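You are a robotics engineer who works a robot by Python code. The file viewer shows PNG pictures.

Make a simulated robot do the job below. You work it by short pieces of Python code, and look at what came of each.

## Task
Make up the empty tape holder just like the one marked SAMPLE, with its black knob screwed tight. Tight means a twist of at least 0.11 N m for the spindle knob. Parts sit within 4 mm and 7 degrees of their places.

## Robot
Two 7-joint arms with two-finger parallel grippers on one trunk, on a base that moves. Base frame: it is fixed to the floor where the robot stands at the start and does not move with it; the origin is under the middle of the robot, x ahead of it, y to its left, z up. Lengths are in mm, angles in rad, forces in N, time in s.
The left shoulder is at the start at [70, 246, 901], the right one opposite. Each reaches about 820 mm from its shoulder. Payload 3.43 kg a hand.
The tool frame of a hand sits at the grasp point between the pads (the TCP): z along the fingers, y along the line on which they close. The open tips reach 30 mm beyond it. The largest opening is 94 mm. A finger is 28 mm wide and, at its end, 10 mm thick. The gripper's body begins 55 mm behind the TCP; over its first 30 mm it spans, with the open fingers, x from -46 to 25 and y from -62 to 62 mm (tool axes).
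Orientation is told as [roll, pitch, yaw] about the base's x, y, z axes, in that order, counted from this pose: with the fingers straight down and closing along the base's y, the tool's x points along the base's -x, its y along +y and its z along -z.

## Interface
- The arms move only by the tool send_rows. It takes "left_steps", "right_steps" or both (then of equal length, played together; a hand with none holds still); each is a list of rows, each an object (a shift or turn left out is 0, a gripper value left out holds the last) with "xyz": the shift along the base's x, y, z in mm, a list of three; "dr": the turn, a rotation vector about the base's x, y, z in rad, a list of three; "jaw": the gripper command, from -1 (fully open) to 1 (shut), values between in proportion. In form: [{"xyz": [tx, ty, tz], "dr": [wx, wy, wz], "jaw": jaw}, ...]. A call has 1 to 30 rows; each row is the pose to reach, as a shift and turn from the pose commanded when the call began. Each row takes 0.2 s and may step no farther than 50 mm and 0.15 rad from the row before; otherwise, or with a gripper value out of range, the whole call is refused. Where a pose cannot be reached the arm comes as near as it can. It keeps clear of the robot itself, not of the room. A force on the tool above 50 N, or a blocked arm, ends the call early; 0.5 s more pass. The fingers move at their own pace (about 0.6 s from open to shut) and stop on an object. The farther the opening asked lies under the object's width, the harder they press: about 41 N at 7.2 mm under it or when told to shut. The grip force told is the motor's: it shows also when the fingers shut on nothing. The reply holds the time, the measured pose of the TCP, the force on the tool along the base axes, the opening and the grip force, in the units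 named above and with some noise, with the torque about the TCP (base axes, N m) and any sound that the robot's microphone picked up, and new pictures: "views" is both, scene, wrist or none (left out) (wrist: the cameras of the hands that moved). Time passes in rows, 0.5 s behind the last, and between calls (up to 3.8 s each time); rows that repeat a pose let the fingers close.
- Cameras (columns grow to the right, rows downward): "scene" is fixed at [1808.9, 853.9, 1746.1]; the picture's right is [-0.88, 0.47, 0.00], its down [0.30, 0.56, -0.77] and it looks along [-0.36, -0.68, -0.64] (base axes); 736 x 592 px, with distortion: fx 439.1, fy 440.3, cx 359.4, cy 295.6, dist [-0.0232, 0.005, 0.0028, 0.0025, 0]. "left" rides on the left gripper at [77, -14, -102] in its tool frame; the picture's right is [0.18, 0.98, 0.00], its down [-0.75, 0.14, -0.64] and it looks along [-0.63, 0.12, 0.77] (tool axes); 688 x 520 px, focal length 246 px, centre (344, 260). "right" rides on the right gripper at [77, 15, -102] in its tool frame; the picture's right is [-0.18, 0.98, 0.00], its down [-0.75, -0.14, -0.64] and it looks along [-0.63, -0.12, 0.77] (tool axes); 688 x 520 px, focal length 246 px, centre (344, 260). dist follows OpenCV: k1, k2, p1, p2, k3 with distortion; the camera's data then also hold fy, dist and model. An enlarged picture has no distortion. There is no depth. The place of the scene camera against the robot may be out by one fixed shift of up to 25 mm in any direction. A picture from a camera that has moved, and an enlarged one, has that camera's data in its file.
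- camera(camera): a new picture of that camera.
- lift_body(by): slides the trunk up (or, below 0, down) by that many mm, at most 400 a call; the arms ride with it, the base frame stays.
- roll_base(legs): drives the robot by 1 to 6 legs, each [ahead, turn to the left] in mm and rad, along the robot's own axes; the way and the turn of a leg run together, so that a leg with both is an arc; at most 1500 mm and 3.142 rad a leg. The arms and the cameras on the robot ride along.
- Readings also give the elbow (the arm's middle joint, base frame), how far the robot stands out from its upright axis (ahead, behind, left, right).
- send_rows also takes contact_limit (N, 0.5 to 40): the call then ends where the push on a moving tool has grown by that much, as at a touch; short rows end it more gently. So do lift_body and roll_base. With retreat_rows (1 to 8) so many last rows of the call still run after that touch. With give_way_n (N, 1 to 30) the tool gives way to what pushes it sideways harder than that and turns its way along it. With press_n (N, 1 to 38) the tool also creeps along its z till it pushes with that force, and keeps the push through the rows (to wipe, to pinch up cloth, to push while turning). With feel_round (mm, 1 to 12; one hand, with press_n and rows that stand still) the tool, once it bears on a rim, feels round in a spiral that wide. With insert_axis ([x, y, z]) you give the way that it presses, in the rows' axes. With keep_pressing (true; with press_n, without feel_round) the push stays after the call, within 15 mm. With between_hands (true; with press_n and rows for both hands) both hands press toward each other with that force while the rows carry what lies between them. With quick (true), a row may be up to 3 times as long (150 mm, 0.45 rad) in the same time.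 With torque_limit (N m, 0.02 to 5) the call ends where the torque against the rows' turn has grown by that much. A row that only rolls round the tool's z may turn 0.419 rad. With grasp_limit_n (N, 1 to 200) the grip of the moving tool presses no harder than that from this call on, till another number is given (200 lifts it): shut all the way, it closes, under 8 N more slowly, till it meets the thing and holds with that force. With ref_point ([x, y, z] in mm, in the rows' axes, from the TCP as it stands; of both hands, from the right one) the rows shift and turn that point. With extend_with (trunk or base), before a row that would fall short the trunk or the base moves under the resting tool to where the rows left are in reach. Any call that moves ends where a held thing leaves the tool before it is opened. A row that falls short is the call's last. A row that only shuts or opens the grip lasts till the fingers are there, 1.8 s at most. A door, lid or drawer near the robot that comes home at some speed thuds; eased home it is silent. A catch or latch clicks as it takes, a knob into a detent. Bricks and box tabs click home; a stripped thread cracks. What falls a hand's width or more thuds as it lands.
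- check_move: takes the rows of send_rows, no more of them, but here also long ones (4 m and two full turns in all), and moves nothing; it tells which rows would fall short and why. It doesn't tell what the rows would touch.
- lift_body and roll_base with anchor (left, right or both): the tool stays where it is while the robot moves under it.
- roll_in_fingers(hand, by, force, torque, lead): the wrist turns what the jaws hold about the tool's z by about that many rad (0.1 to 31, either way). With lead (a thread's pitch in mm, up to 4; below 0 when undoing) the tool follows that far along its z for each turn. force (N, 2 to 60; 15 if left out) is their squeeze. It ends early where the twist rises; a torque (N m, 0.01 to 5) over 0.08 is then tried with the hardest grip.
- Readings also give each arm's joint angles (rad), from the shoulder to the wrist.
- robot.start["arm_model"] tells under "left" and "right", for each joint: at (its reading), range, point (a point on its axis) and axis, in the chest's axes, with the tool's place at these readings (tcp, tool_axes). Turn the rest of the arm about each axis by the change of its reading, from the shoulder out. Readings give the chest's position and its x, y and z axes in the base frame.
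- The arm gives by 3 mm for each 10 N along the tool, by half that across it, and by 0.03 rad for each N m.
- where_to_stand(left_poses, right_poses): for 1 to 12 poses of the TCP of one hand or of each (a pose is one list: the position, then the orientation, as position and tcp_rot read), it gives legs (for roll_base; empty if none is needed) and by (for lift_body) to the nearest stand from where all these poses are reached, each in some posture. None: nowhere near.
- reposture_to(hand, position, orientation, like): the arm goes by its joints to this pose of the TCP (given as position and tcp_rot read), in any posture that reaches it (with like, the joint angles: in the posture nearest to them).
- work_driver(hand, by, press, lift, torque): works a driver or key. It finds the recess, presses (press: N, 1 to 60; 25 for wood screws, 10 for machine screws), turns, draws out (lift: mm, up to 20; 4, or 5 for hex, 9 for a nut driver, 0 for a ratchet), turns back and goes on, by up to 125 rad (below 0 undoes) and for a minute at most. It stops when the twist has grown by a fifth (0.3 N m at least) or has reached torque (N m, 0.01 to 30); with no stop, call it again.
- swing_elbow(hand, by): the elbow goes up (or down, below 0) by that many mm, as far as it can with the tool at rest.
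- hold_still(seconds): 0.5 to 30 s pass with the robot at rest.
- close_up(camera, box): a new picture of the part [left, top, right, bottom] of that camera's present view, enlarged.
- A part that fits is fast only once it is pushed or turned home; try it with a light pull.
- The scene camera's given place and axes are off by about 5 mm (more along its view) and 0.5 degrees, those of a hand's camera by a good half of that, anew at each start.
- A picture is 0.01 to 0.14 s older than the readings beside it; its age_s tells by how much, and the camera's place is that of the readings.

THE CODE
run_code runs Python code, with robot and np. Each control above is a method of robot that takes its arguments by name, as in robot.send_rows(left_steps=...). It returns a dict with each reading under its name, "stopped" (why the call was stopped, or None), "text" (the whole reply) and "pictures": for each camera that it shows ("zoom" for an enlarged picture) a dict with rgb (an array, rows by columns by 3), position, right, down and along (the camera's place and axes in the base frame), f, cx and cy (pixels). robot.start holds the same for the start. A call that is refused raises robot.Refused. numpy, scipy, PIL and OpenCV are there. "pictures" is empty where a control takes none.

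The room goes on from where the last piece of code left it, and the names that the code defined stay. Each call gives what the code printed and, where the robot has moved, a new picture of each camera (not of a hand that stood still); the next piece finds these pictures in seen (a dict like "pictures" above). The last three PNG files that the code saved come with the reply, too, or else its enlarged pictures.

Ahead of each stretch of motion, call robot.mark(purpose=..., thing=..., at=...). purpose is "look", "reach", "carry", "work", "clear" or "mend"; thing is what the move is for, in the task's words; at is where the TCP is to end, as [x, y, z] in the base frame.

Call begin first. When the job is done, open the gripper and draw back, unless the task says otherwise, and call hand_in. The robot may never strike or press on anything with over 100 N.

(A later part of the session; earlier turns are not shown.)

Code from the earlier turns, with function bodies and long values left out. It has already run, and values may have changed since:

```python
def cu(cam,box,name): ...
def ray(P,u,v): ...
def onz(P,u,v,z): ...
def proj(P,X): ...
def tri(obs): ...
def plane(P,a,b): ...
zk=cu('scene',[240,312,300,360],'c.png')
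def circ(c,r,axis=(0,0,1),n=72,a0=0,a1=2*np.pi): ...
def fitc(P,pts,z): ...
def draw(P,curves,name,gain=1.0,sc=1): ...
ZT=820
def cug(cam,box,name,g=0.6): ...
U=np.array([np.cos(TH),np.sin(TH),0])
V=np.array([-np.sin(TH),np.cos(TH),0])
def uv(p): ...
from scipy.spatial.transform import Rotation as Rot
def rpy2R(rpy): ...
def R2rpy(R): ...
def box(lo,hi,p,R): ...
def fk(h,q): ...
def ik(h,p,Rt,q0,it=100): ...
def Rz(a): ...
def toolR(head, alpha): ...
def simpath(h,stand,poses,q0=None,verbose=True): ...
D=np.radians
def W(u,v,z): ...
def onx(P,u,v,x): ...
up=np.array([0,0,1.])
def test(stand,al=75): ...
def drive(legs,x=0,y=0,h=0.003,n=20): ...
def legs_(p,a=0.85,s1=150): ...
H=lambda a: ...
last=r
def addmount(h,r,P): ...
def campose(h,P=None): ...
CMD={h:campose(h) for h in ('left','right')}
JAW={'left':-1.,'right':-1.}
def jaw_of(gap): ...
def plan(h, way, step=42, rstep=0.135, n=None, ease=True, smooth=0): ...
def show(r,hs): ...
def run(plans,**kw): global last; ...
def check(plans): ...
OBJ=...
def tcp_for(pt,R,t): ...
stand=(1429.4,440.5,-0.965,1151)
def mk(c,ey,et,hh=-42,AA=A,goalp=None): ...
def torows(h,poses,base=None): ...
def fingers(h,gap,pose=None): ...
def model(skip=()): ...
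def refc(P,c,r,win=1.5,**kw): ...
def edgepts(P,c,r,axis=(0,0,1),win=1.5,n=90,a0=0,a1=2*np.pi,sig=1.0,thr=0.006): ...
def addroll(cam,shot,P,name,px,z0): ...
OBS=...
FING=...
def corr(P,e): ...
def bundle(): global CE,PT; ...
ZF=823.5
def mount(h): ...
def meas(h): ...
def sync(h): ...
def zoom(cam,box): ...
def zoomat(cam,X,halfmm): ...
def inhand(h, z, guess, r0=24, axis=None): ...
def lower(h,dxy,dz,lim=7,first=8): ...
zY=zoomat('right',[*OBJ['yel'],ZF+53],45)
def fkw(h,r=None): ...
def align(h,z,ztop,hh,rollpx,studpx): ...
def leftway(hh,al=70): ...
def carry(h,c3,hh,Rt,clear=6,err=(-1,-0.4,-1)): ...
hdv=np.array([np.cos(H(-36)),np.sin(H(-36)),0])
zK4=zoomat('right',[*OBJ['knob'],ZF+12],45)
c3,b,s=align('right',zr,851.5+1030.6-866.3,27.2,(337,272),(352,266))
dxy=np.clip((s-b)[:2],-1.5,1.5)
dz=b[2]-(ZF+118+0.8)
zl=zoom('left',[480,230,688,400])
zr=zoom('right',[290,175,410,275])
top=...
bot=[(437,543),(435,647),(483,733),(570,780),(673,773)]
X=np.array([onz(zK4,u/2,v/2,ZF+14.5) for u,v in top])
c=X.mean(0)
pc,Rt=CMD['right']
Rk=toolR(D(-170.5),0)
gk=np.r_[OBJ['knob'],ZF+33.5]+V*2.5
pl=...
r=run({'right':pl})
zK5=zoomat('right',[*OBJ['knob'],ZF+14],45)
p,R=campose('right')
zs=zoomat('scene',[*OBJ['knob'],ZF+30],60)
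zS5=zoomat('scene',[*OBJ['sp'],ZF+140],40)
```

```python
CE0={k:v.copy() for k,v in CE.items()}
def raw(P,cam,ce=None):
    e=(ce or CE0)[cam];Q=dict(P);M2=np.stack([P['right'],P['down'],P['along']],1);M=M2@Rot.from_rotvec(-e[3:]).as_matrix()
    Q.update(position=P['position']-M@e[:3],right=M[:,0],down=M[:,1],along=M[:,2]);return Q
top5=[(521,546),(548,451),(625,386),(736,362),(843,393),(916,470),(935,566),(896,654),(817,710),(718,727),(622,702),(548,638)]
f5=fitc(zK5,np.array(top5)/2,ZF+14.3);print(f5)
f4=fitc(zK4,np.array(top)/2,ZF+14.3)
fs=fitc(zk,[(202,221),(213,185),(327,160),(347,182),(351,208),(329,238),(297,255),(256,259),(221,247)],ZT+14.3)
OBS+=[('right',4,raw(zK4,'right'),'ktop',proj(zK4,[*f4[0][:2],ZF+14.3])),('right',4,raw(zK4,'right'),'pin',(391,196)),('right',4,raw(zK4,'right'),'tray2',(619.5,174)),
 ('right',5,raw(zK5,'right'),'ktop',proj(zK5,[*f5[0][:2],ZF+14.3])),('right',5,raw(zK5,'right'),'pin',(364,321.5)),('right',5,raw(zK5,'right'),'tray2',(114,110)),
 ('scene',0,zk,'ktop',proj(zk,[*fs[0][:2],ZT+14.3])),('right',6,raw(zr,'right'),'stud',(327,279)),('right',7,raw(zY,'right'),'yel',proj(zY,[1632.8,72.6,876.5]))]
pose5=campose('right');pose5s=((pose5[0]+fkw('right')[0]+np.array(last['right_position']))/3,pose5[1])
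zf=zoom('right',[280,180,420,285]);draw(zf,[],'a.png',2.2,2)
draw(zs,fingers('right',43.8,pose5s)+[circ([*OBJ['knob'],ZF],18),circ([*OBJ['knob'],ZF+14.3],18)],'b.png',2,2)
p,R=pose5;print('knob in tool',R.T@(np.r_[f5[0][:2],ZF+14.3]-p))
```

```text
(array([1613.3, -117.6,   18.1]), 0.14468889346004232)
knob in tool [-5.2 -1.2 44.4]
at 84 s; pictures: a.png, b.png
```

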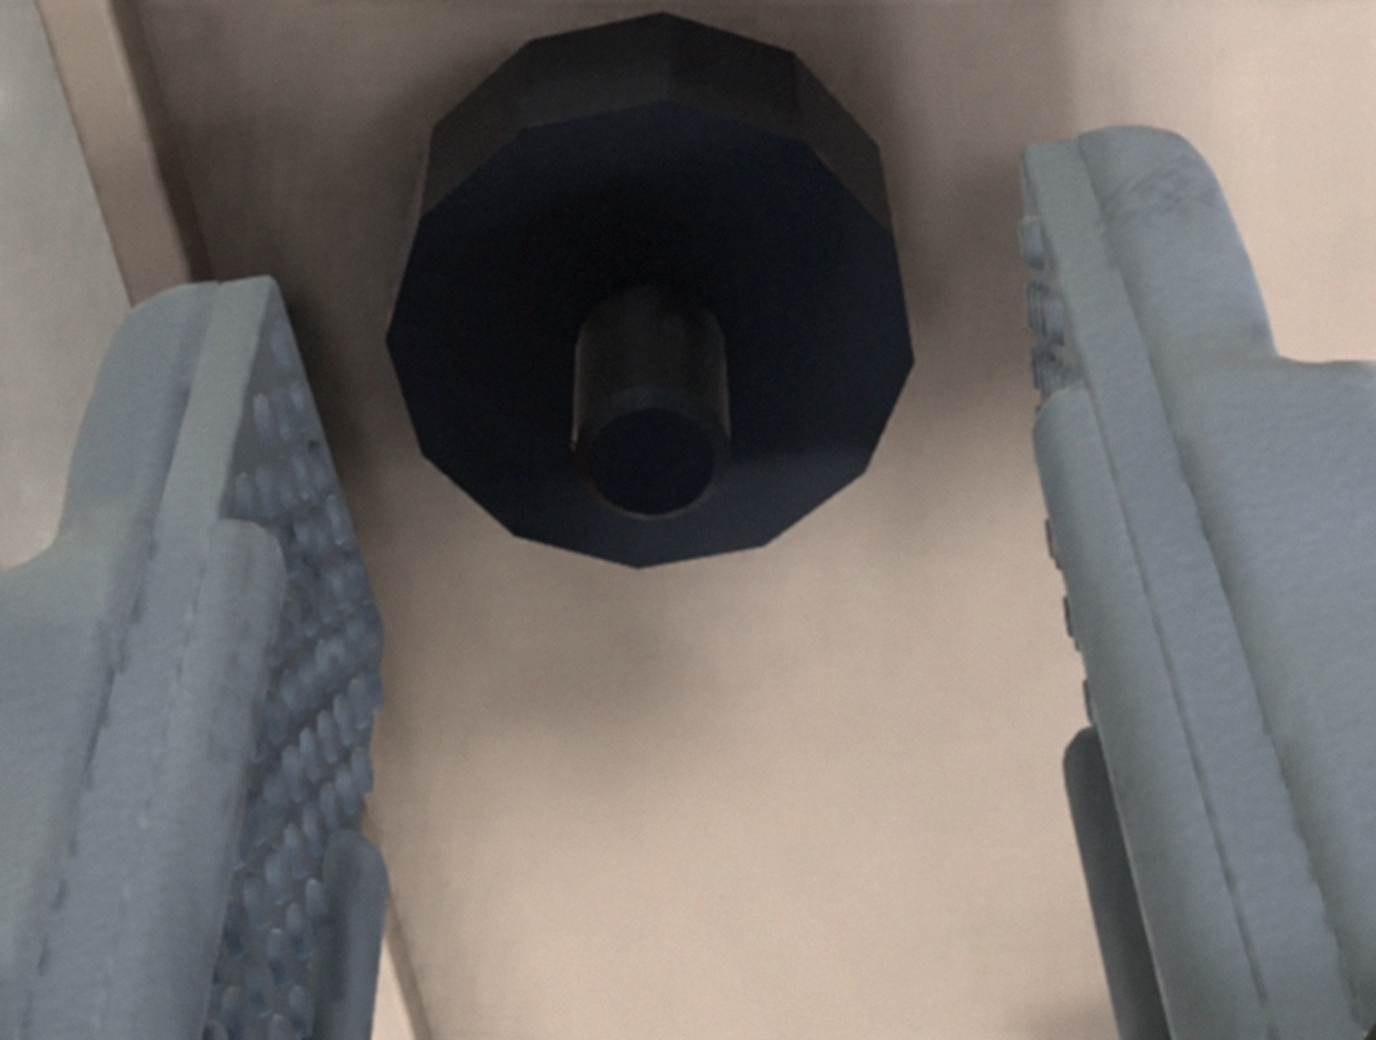

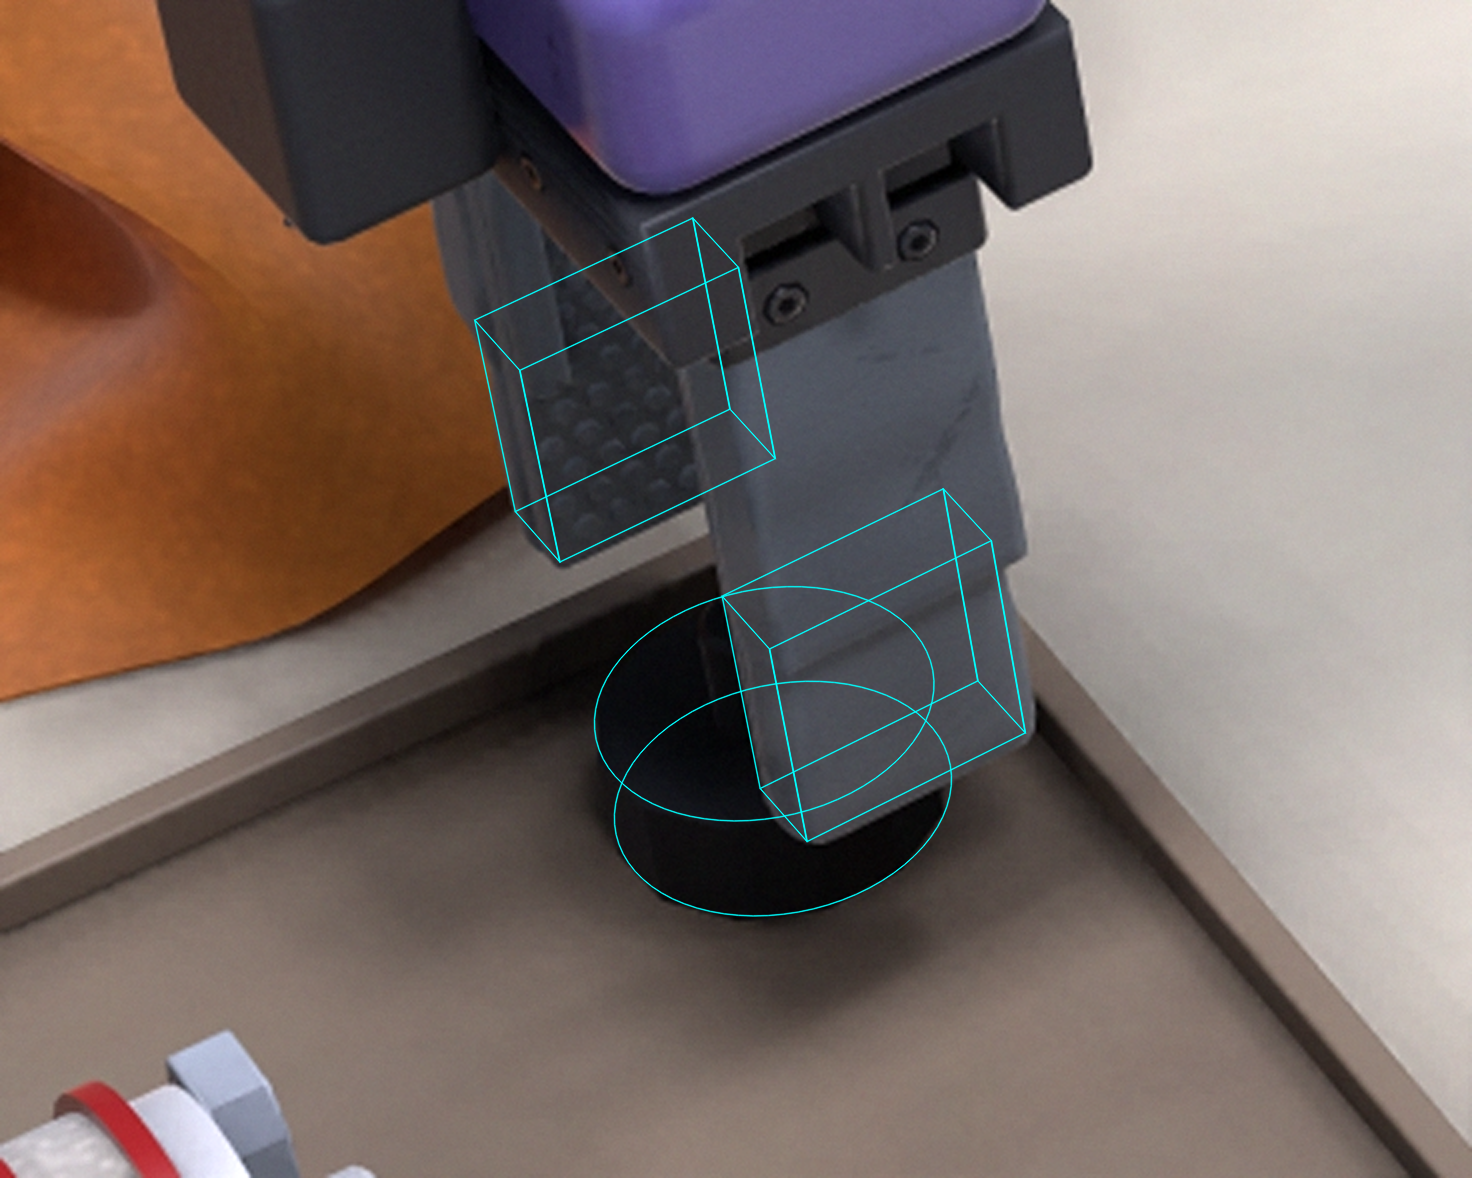

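```python
def toolcam(h,P,pose=None):
    p,R=pose or campose(h);Q=dict(P);Q.update(position=R.T@(P['position']-p),right=R.T@P['right'],down=R.T@P['down'],along=R.T@P['along']);return Q
T=toolcam('right',zf)
print(onz(T,137,138,30),onz(T,191.5,314,30),onz(T,510,73,30))
FING+=[('right',raw(zf,'right'),pose5,(137,138),[1,-21.9]),('right',raw(zf,'right'),pose5,(191.5,314),[-1,-21.9]),('right',raw(zf,'right'),pose5,(510,73),[1,21.9]),('scene',raw(zs,'scene'),pose5s,(281.5,284),[-1,-21.9])]*2
bundle()
zK5n=corr(raw(zK5,'right'),CE['right']);f5=fitc(zK5n,np.array(top5)/2,PT['ktop'][2]);print(f5,R.T@(np.r_[f5[0][:2],PT['ktop'][2]]-p),R.T@(PT['ktop']-pose5s[0]))
T=toolcam('right',corr(raw(zf,'right'),CE['right']))
print(onz(T,137,138,30),onz(T,191.5,314,30),onz(T,510,73,30))
print('rim',[R.T@(onz(zK5n,u/2,v/2,ZF+7.5)-p) for u,v in [(302,268),(362,495)]])
```

```text
[ 12.2 -21.2  30. ] [-14.5 -21.2  30. ] [12.3 23.8 30. ]
rms 0.6398736880761864 w 13.307540835978822
left [-1.3 -1.7  1.5] [-0.0013, 0.0003, -0.0018]
right [-2.4  0.5 -0.3] [0.0007, 0.0002, 0.0007]
scene [ -2.2 -11.1  11.3] [-0.0025, 0.0056, 0.006]
blue [1904.9  -76.7  852.3]
flange [1784.9   58.3  845.1]
green [1616.8  -10.3  853.7]
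ktop [1610.7 -118.3  841.1]
pin [1610.9 -118.5  853.6]
red [1727.4   45.1  841.3]
stud [1784.8   58.6  983.5]
tray2 [1584.6 -158.1  833.5]
tray3 [2039.6  183.7  831.4]
yel [1632.9   72.9  878.5]
(array([1611.1, -118.2,   17.7]), 0.15544694335932618) [-2.9 -1.4 41.1] [-2.3 -0.9 40.9]
[ 12.6 -21.7  30. ] [-14.  -21.8  30. ] [12.7 23.2 30. ]
rim [array([ 24.4, -32. ,  51.3]), array([  3.7, -33.3,  51.3])]
at 84 s; pictures: none, as the robot has not moved
```

```python
ZF=825.0
pc=CMD['right'][0];gk=pc+U*2.2+V*0.8;gk[2]=861.0
robot.mark(purpose="reach",thing="black knob",at=gk.tolist())
j=JAW['right']
r=run({'right':[(gk+up*z_,Rk,j) for z_ in (15,10,6,3.5,1.5,0)]},contact_limit=3.5)
pc=CMD['right'][0]-V*2.0
r=run({'right':[(pc+V*1.5,Rk,jaw_of(38)),(pc,Rk,jaw_of(26)),(pc,Rk,jaw_of(26))]},grasp_limit_n=25)
print(fkw('right')[0]-CMD['right'][0])
zK6=zoom('right',[290,185,410,280]);draw(zK6,[],'a.png',2.5,2)
zs6=zoomat('scene',[*OBJ['knob'],ZF+20],45);draw(zs6,[],'b.png',2,1)
```

```text
t 86.0 stopped None {"right joints allow a turn about the tool's z of": [3.142, -3.142]}
right pos [1611.6 -117.2  861.8] cmd-err [0.3 0.2 0.8] rot-err [-0.004, -0.001, 0.01] F [1.2, -0.6, 0.1] T [0.03, 0.02, -0.01] gap 43.8 grip 0.1 q [2.094, 0.141, 0.38, 1.447, -0.349, -0.908, -0.38] elbow [1393.2, 6.5, 1273.7] chest [1428.0, 440.3, 1151.0]
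t 86.8 stopped None {"right joints allow a turn about the tool's z of": [3.142, -3.142]}
right pos [1612.7 -119.5  862.3] cmd-err [ 1.1 -0.2  1.3] rot-err [-0.005, 0.001, 0.01] F [0.3, -0.1, 0.8] T [0.02, 0.01, 0.01] gap 34.0 grip 23.9 q [2.089, 0.143, 0.382, 1.433, -0.344, -0.918, -0.384] elbow [1391.3, 6.4, 1271.0] chest [1428.0, 440.2, 1150.9]
[ 0.9 -0.4  0.1]
at 87 s; pictures: scene, right, a.png, b.png
```

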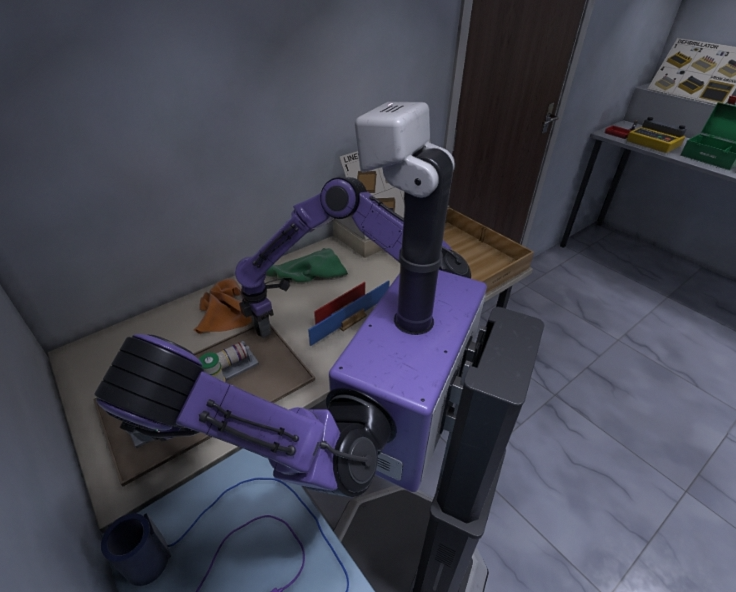

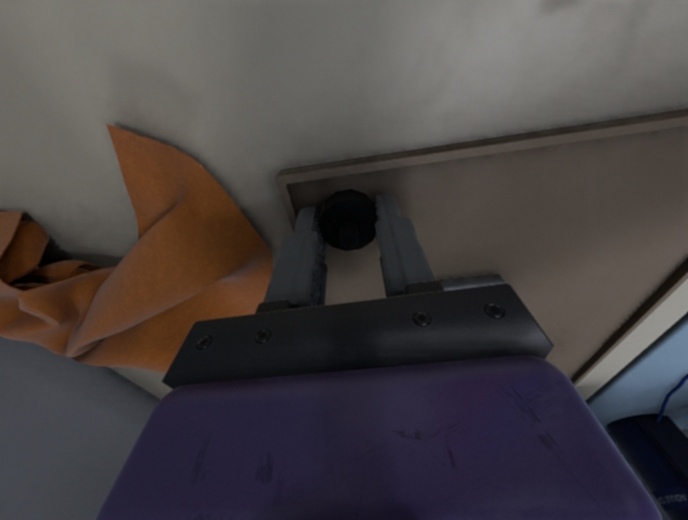

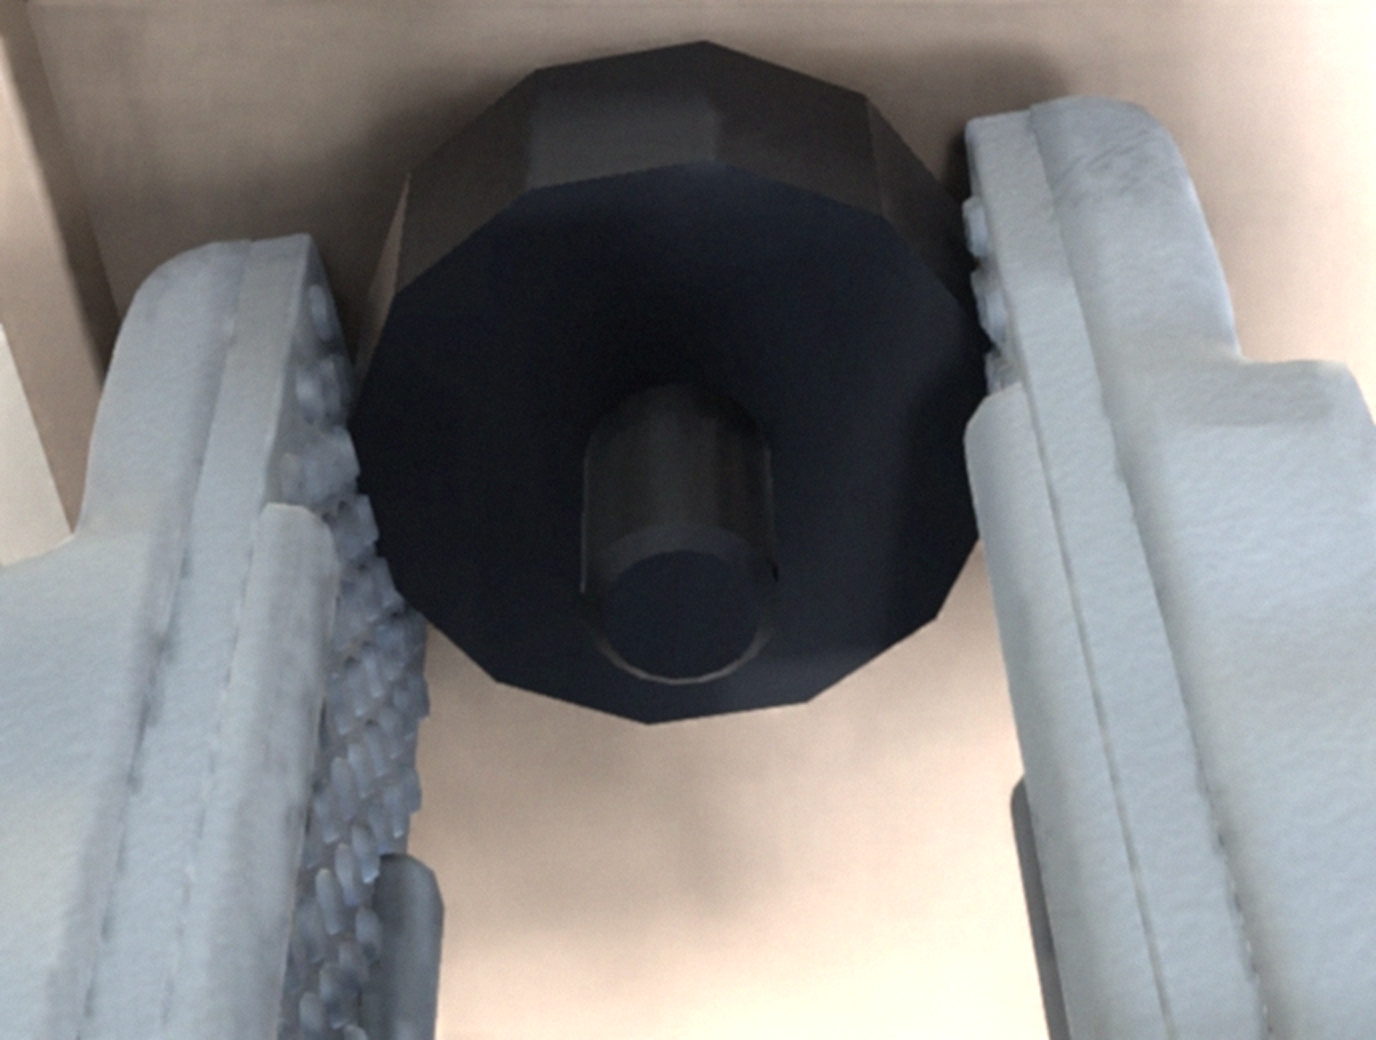

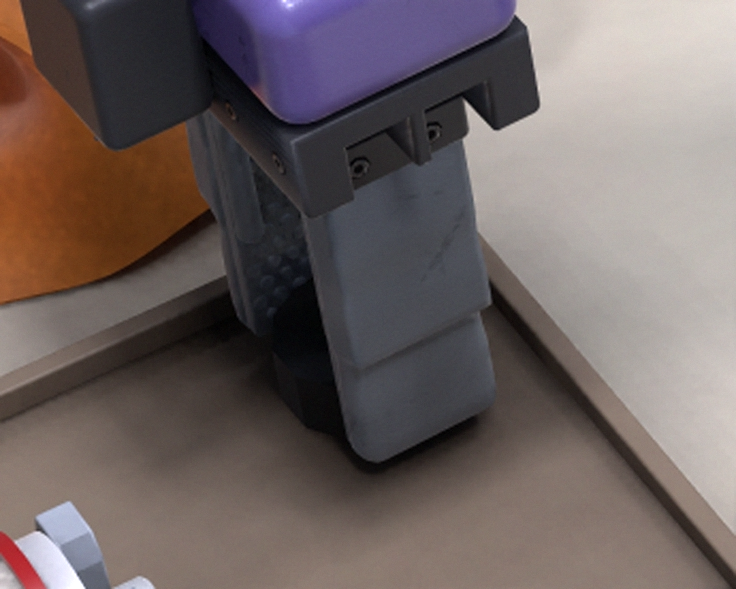

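```python
T6=toolcam('right',zK6)
top6=[(395,296),(530,189),(718,164),(882,217),(935,619),(805,703),(648,724),(497,681)]
bot6=[(408,172),(537,70),(705,40),(865,94)]
for zt in (20,22,24): print(zt,fitc(T6,np.array(top6)/2,zt),fitc(T6,np.array(bot6)/2,zt+14),onz(T6,339.5,307.5,zt-13.5))
OBJ['sp']=np.array([1784.9,58.7]);spc=np.array([*OBJ['sp'],ZF+90.5])
Rh=toolR(H(-55),D(70));gh_=tcp_for(spc,Rh,[0,0,11])
pl=plan('left',[(W(1785,-125,ZF+113),toolR(H(-50),D(62)),68),(gh_-Rh[:,2]*56,Rh),(gh_-Rh[:,2]*25,Rh)],step=26,smooth=1)
pl+=[(gh_-Rh[:,2]*z_,Rh,pl[-1][2]) for z_ in (14,5,0)]
for p_,R_,j_ in pl:
    cs=[p_+R_@[x,y,z] for x in (-16,16) for y in (-48,-34,34,48) for z in (30,10,-10)]
    print(np.round(uv(p_)),round(min(np.linalg.norm(c[:2]-OBJ['sp']) for c in cs)-24,1),end=' | ')
simpath('left',stand,[(str(i),w[0],w[1]) for i,w in enumerate(pl)][::3],last['left_joint angles'])
check({'left':pl})
zCw2=zoom('left',[300,50,480,240])
zCw_near=zoom('left',[310,155,410,235]);zCw_far=zoom('left',[395,55,485,125])
```

```text
20 (array([ 0.9,  0.8, 17.6]), 0.15723843430149032) (array([ 0.3,  0.8, 18. ]), 0.03663696522515281) [0.7 0.7 6.5]
22 (array([-0.4,  0.6, 17.8]), 0.1599543307547897) (array([-0.8,  0.6, 18.3]), 0.037176088408589436) [-0.7  0.4  8.5]
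24 (array([-1.7,  0.4, 18.1]), 0.16267627131389162) (array([-1.9,  0.5, 18.6]), 0.03771526174962858) [-2.1  0.2 10.5]
[1909. -147.] 86.9 | [1888. -143.] 71.0 | [1864. -139.] 54.1 | [1840. -135.] 38.0 | [1816. -131.] 24.5 | [1794. -130.] 16.2 | [1774. -139.] 10.2 | [1756. -154.] 9.2 | [1745. -172.] 11.7 | [1746. -188.] 11.3 | [1752. -199.] 10.0 | [1758. -207.] 10.0 | [1763. -214.] 10.0 | [1766. -218.] 10.3 | left 0 err 0.0 0.000 [2.55, 0.41, 0.24, 2.35, -2.38, -0.93, -0.45] elbow [1858.9  442.4 1358.7] ext 299
left 3 err 0.0 0.000 [2.41, 0.23, 0.45, 2.43, -2.13, -1.36, -0.12] elbow [1834.7  381.1 1345.7] ext 277
left 6 err 0.0 0.000 [2.29, -0.03, 0.63, 2.36, -1.83, -1.68, 0.16] elbow [1782.3  316.8 1323.7] ext 294
left 9 err 0.1 0.000 [2.2, -0.16, 0.64, 2.19, -1.85, -1.73, 0.16] elbow [1758.2  288.6 1299.8] ext 342
left 12 err 0.0 0.000 [2.16, -0.14, 0.59, 2.09, -1.94, -1.66, 0.09] elbow [1768.3  285.3 1287.8] ext 366
every row is in reach
at 87 s; pictures: scene, 270_zoom.png, 271_zoom.png, 272_zoom.png
```

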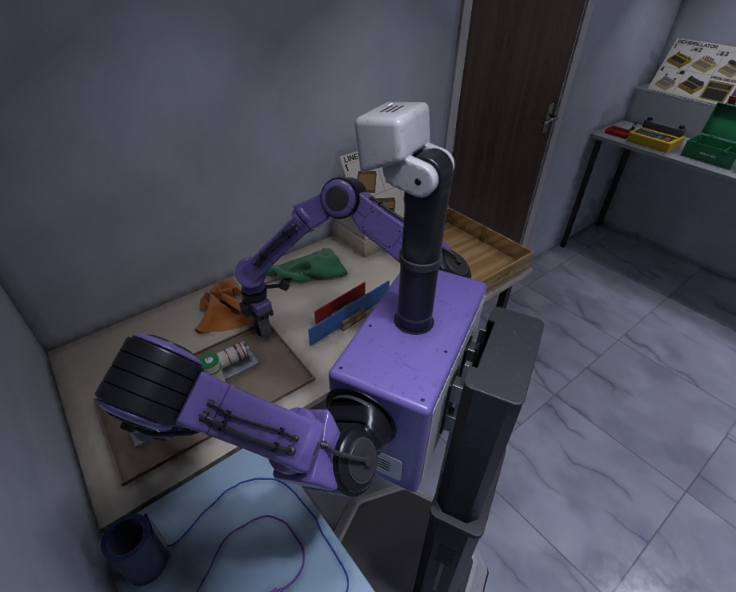

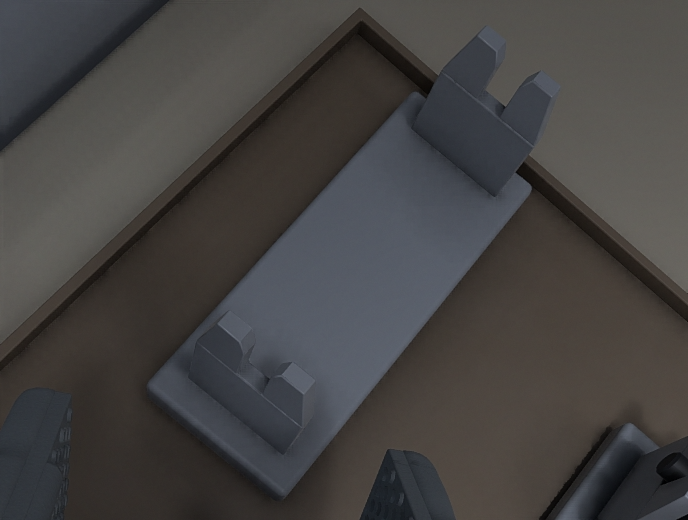

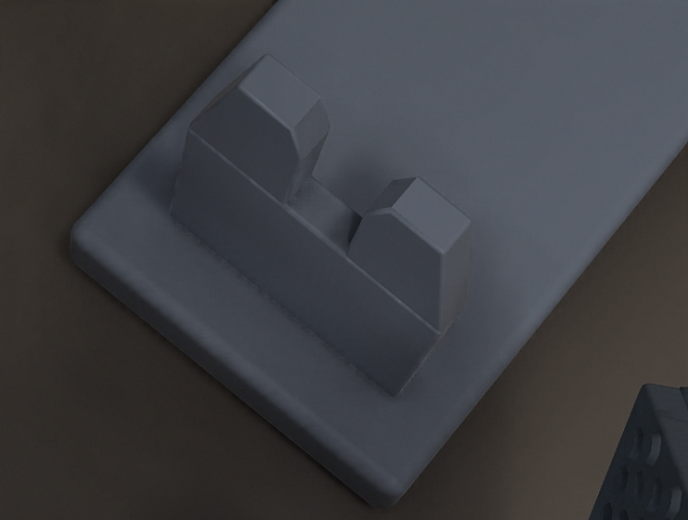

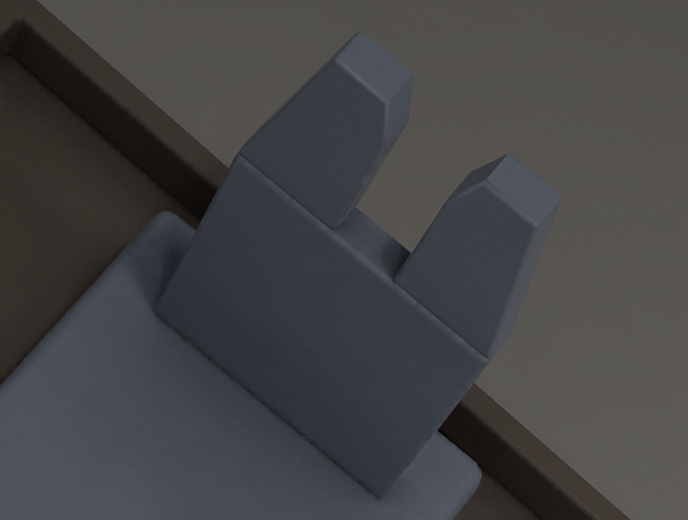

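```python
robot.mark(purpose="reach",thing="spindle with the tape rolls",at=gh_.tolist())
r=run({'left':pl});print(fkw('left')[0]-CMD['left'][0])
zl=zoom('left',[230,40,460,300])
s_=OBJ['sp'];draw(zl,[circ([*s_,ZF+145],24),circ([*s_,ZF+158.5],2),circ([*s_,ZF+117.5],24),circ([*s_,ZF+64.5],24)]+fingers('left',r['left_finger_gap']),'a.png',1.5,2)
zs=zoomat('scene',[*OBJ['sp'],ZF+90],90);draw(zs,[],'b.png',1.5,1)
```

```text
t 90.1 stopped None {"left joints allow a turn about the tool's z of": [1.047, -4.014]}
left pos [1778.5   66.9  919.5] cmd-err [0.8 0.8 0.2] rot-err [0.003, -0.001, 0.001] F [0.4, 0.1, 0.3] T [0.01, -0.04, 0.01] gap 66.5 grip 0.1 q [2.15, -0.127, 0.579, 2.086, -1.951, -1.648, 0.079] elbow [1771.4, 288.4, 1287.7] chest [1428.6, 440.5, 1151.0]
[ 0.4  1.3 -0.2]
at 90 s; pictures: scene, left, a.png, b.png
```

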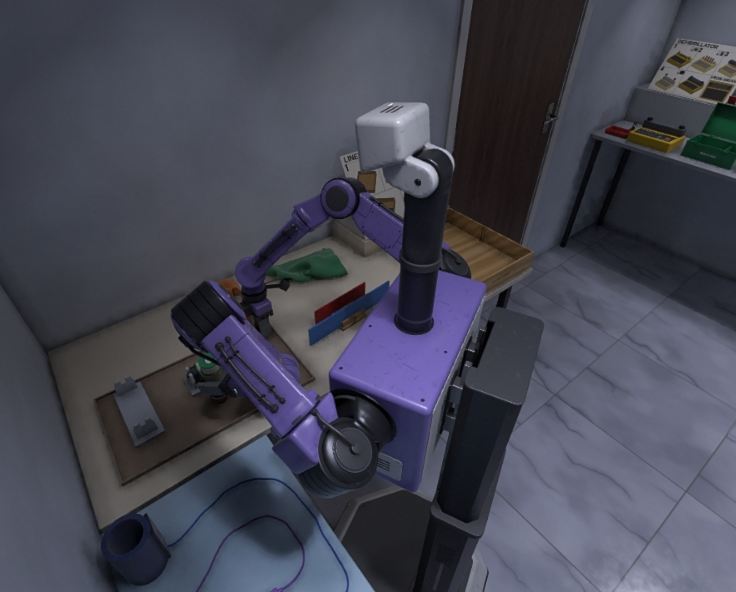

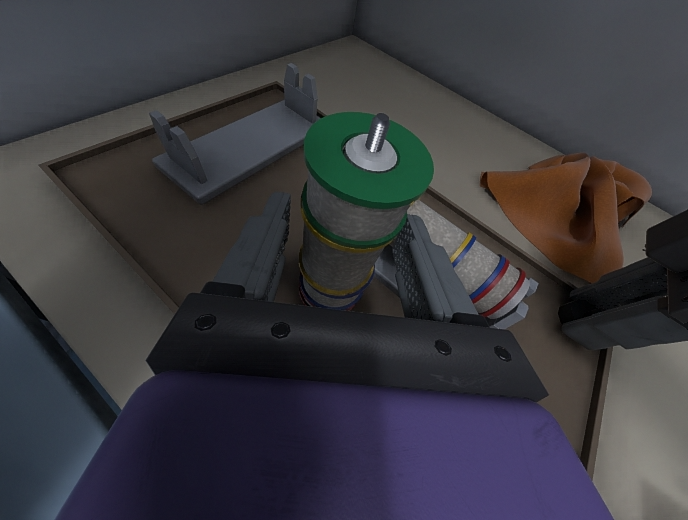

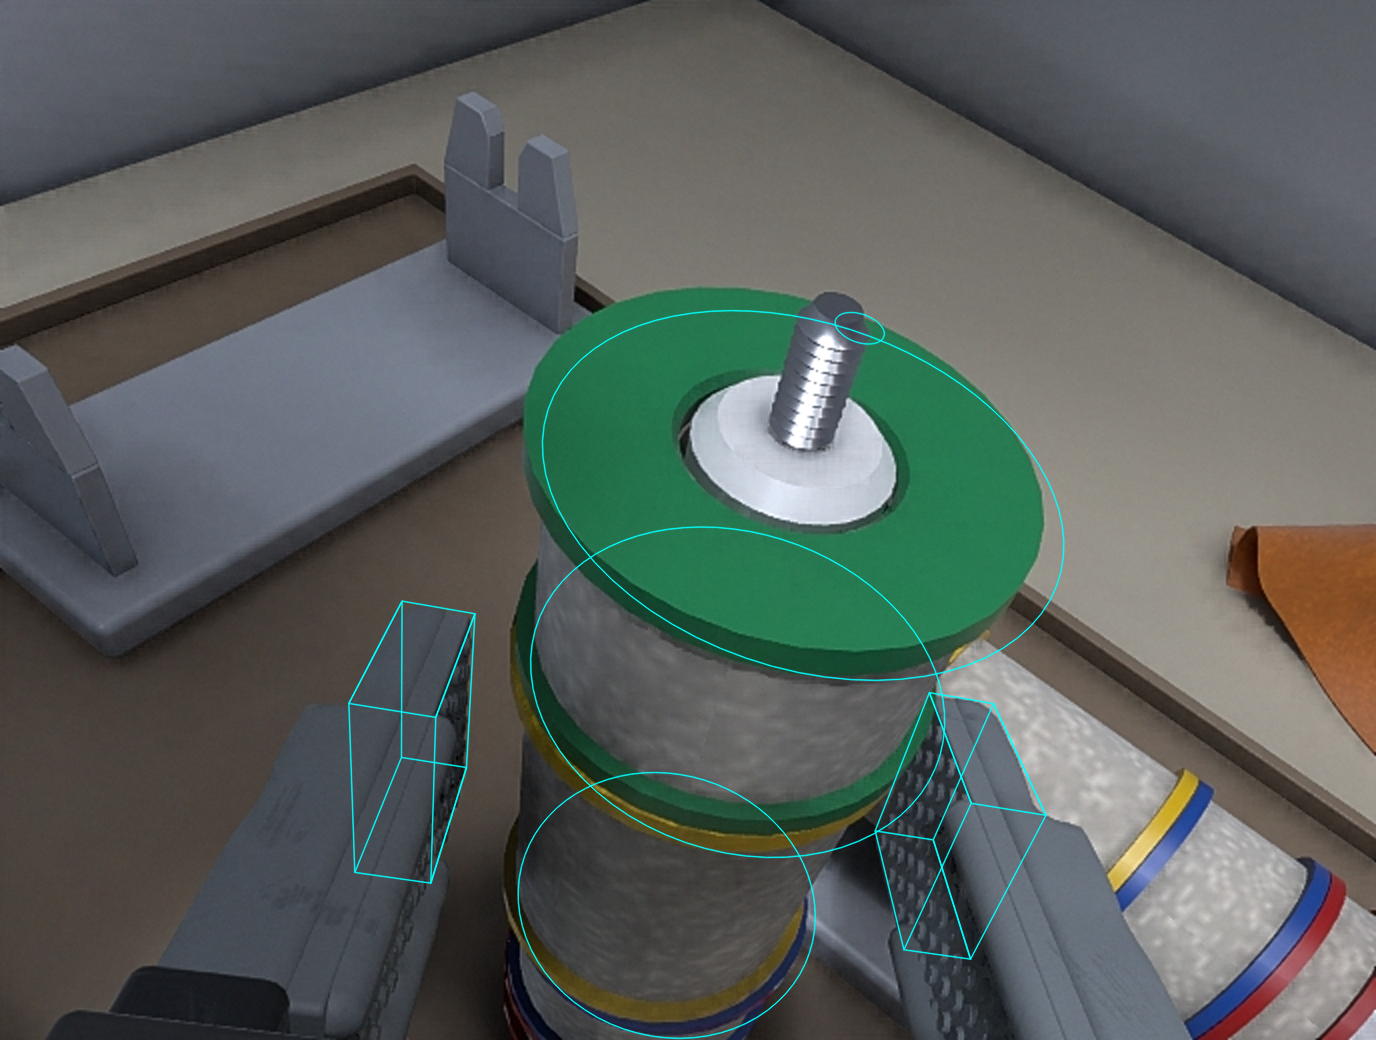

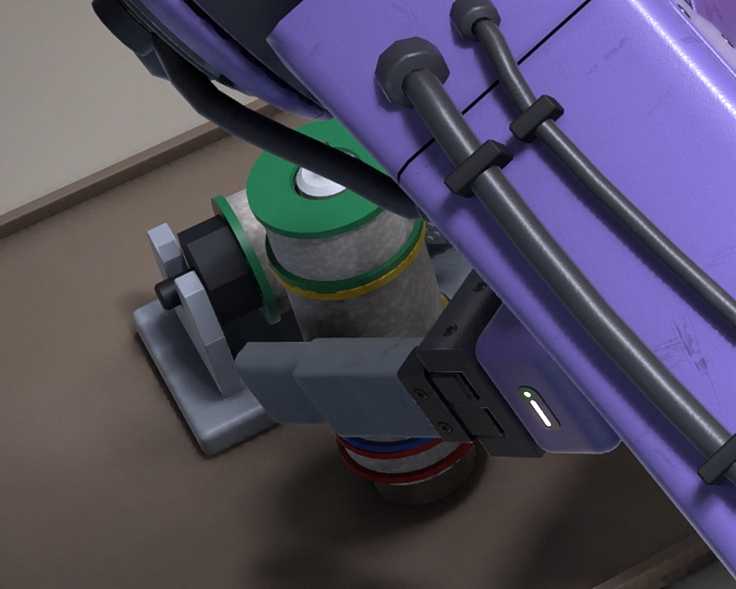

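```python
c=inhand('left',zl,onz(zl,395,226,ZF+145));print(c)
p,R=campose('left');tc=R.T@(c[3]-p);print('green top in tool',tc)
sd=onz(zl,419,154.5,c[3][2]+13);print('stud',sd,R.T@(sd-p))
sh=refc(zl,onz(zl,398,216,c[3][2]+1.5),7.6,1.0,thr=0.002);print('shoulder',sh,R.T@(sh[0]-p))
dy=(R.T@(sd-p))[1]
pc=CMD['left'][0]+Rh[:,1]*dy
robot.mark(purpose="reach",thing="spindle with the tape rolls",at=pc.tolist())
r=run({'left':[(pc,Rh,jaw_of(58)),(pc,Rh,jaw_of(51)),(pc,Rh,jaw_of(34)),(pc,Rh,jaw_of(34)),(pc,Rh,jaw_of(34))]},grasp_limit_n=35)
print(fkw('left')[0]-CMD['left'][0])
zl=zoom('left',[230,40,460,300]);draw(zl,[circ(c[3],24),circ(sd,2)]+fingers('left',r['left_finger_gap']),'a.png',1.5,1)
```

```text
(array([1788.4,   57.8,  970. ]), np.float64(24.292327675208163), 85, array([1787.8,   58.6,  970.7]))
green top in tool [52.3 -0.9 -5.9]
stud [1787.2   58.8  983.7] [ 64.4  -0.7 -10.9]
shoulder (array([1787.9,   57.9,  972.2]), np.float64(7.637189295952786), 66) [53.9 -0.5 -5.9]
t 91.9 stopped None {'left_mean force': [0.21, 0.24, 0.86], 'right_mean force': [-0.11, 0.15, 0.01], "left joints allow a turn about the tool's z of": [1.047, -4.014]}
left pos [1779.    67.8  919.9] cmd-err [0.8 1.2 0.6] rot-err [0.005, -0.0, 0.001] F [0.4, 0.2, 1.3] T [0.02, -0.04, -0.03] gap 48.7 grip 32.1 q [2.15, -0.126, 0.576, 2.087, -1.955, -1.646, 0.08] elbow [1772.9, 286.1, 1286.5] chest [1428.4, 440.6, 1151.0]
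[ 0.8  1.2 -0.6]
at 92 s; pictures: scene, left, a.png
```

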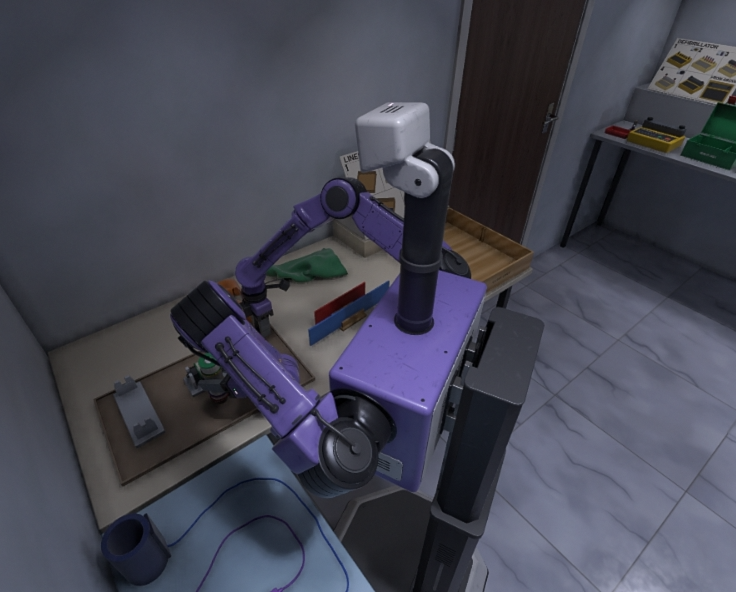

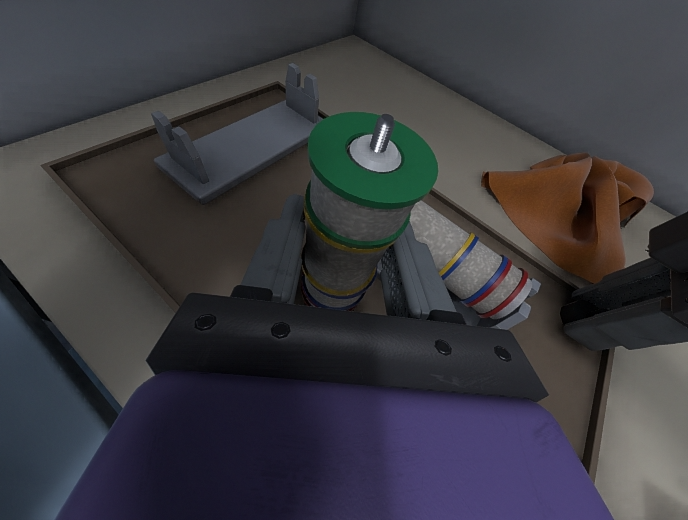

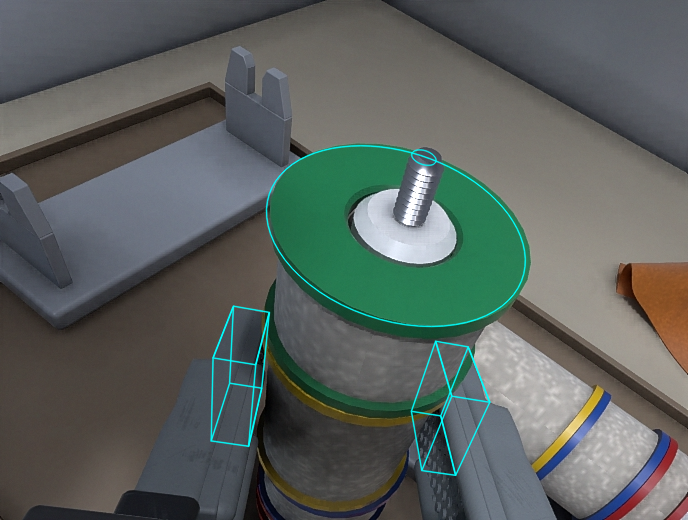

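```python
zl_stud=zoom('left',[320,70,440,190])
pc=CMD['right'][0];Rk2=toolR(D(-46),0);tgt=np.array([1785.0,58.8,1024.0]);d=(tgt-pc)*[1,1,0]
f_=lambda s:toolR(D(-170.5+124.5*s),0)
pl=plan('right',[(pc+up*22,Rk),(pc+up*100+d*0.15,f_(0.3)),(np.r_[(pc+d*0.65)[:2],1036],f_(0.75)),(tgt+up*10-d*0.04,Rk2),(tgt,Rk2)],step=25,smooth=1)
check({'right':pl})
robot.mark(purpose="carry",thing="black knob",at=(tgt-up*6).tolist())
r=run({'right':pl});print(fkw('right')[0]-CMD['right'][0],np.array(r['right_position'])-CMD['right'][0])
zl=zoom('left',[290,20,500,190]);draw(zl,[],'a.png',2,2)
zr=zoom('right',[280,150,420,270]);draw(zr,[],'b.png',2,2)
zs=zoomat('scene',[*OBJ['sp'],ZF+160],50);draw(zs,[],'c.png',1.5,1)
```

```text
every row is in reach
t 96.3 stopped None {"right joints allow a turn about the tool's z of": [2.094, -1.92]}
right pos [1784.4   58.8 1024.4] cmd-err [-0.6 -0.   0.4] rot-err [0.0, -0.004, 0.005] F [-0.1, 0.6, -0.1] T [-0.01, -0.01, 0.03] gap 34.0 grip 23.8 q [2.049, -0.072, 1.093, 1.173, -0.44, -1.599, -1.787] elbow [1455.3, 55.0, 1272.4] chest [1428.1, 439.8, 1151.8]
[-0.3 -0.2 -1.6] [0.6 1.  0.3]
at 96 s; pictures: scene, right, a.png, b.png, c.png
```

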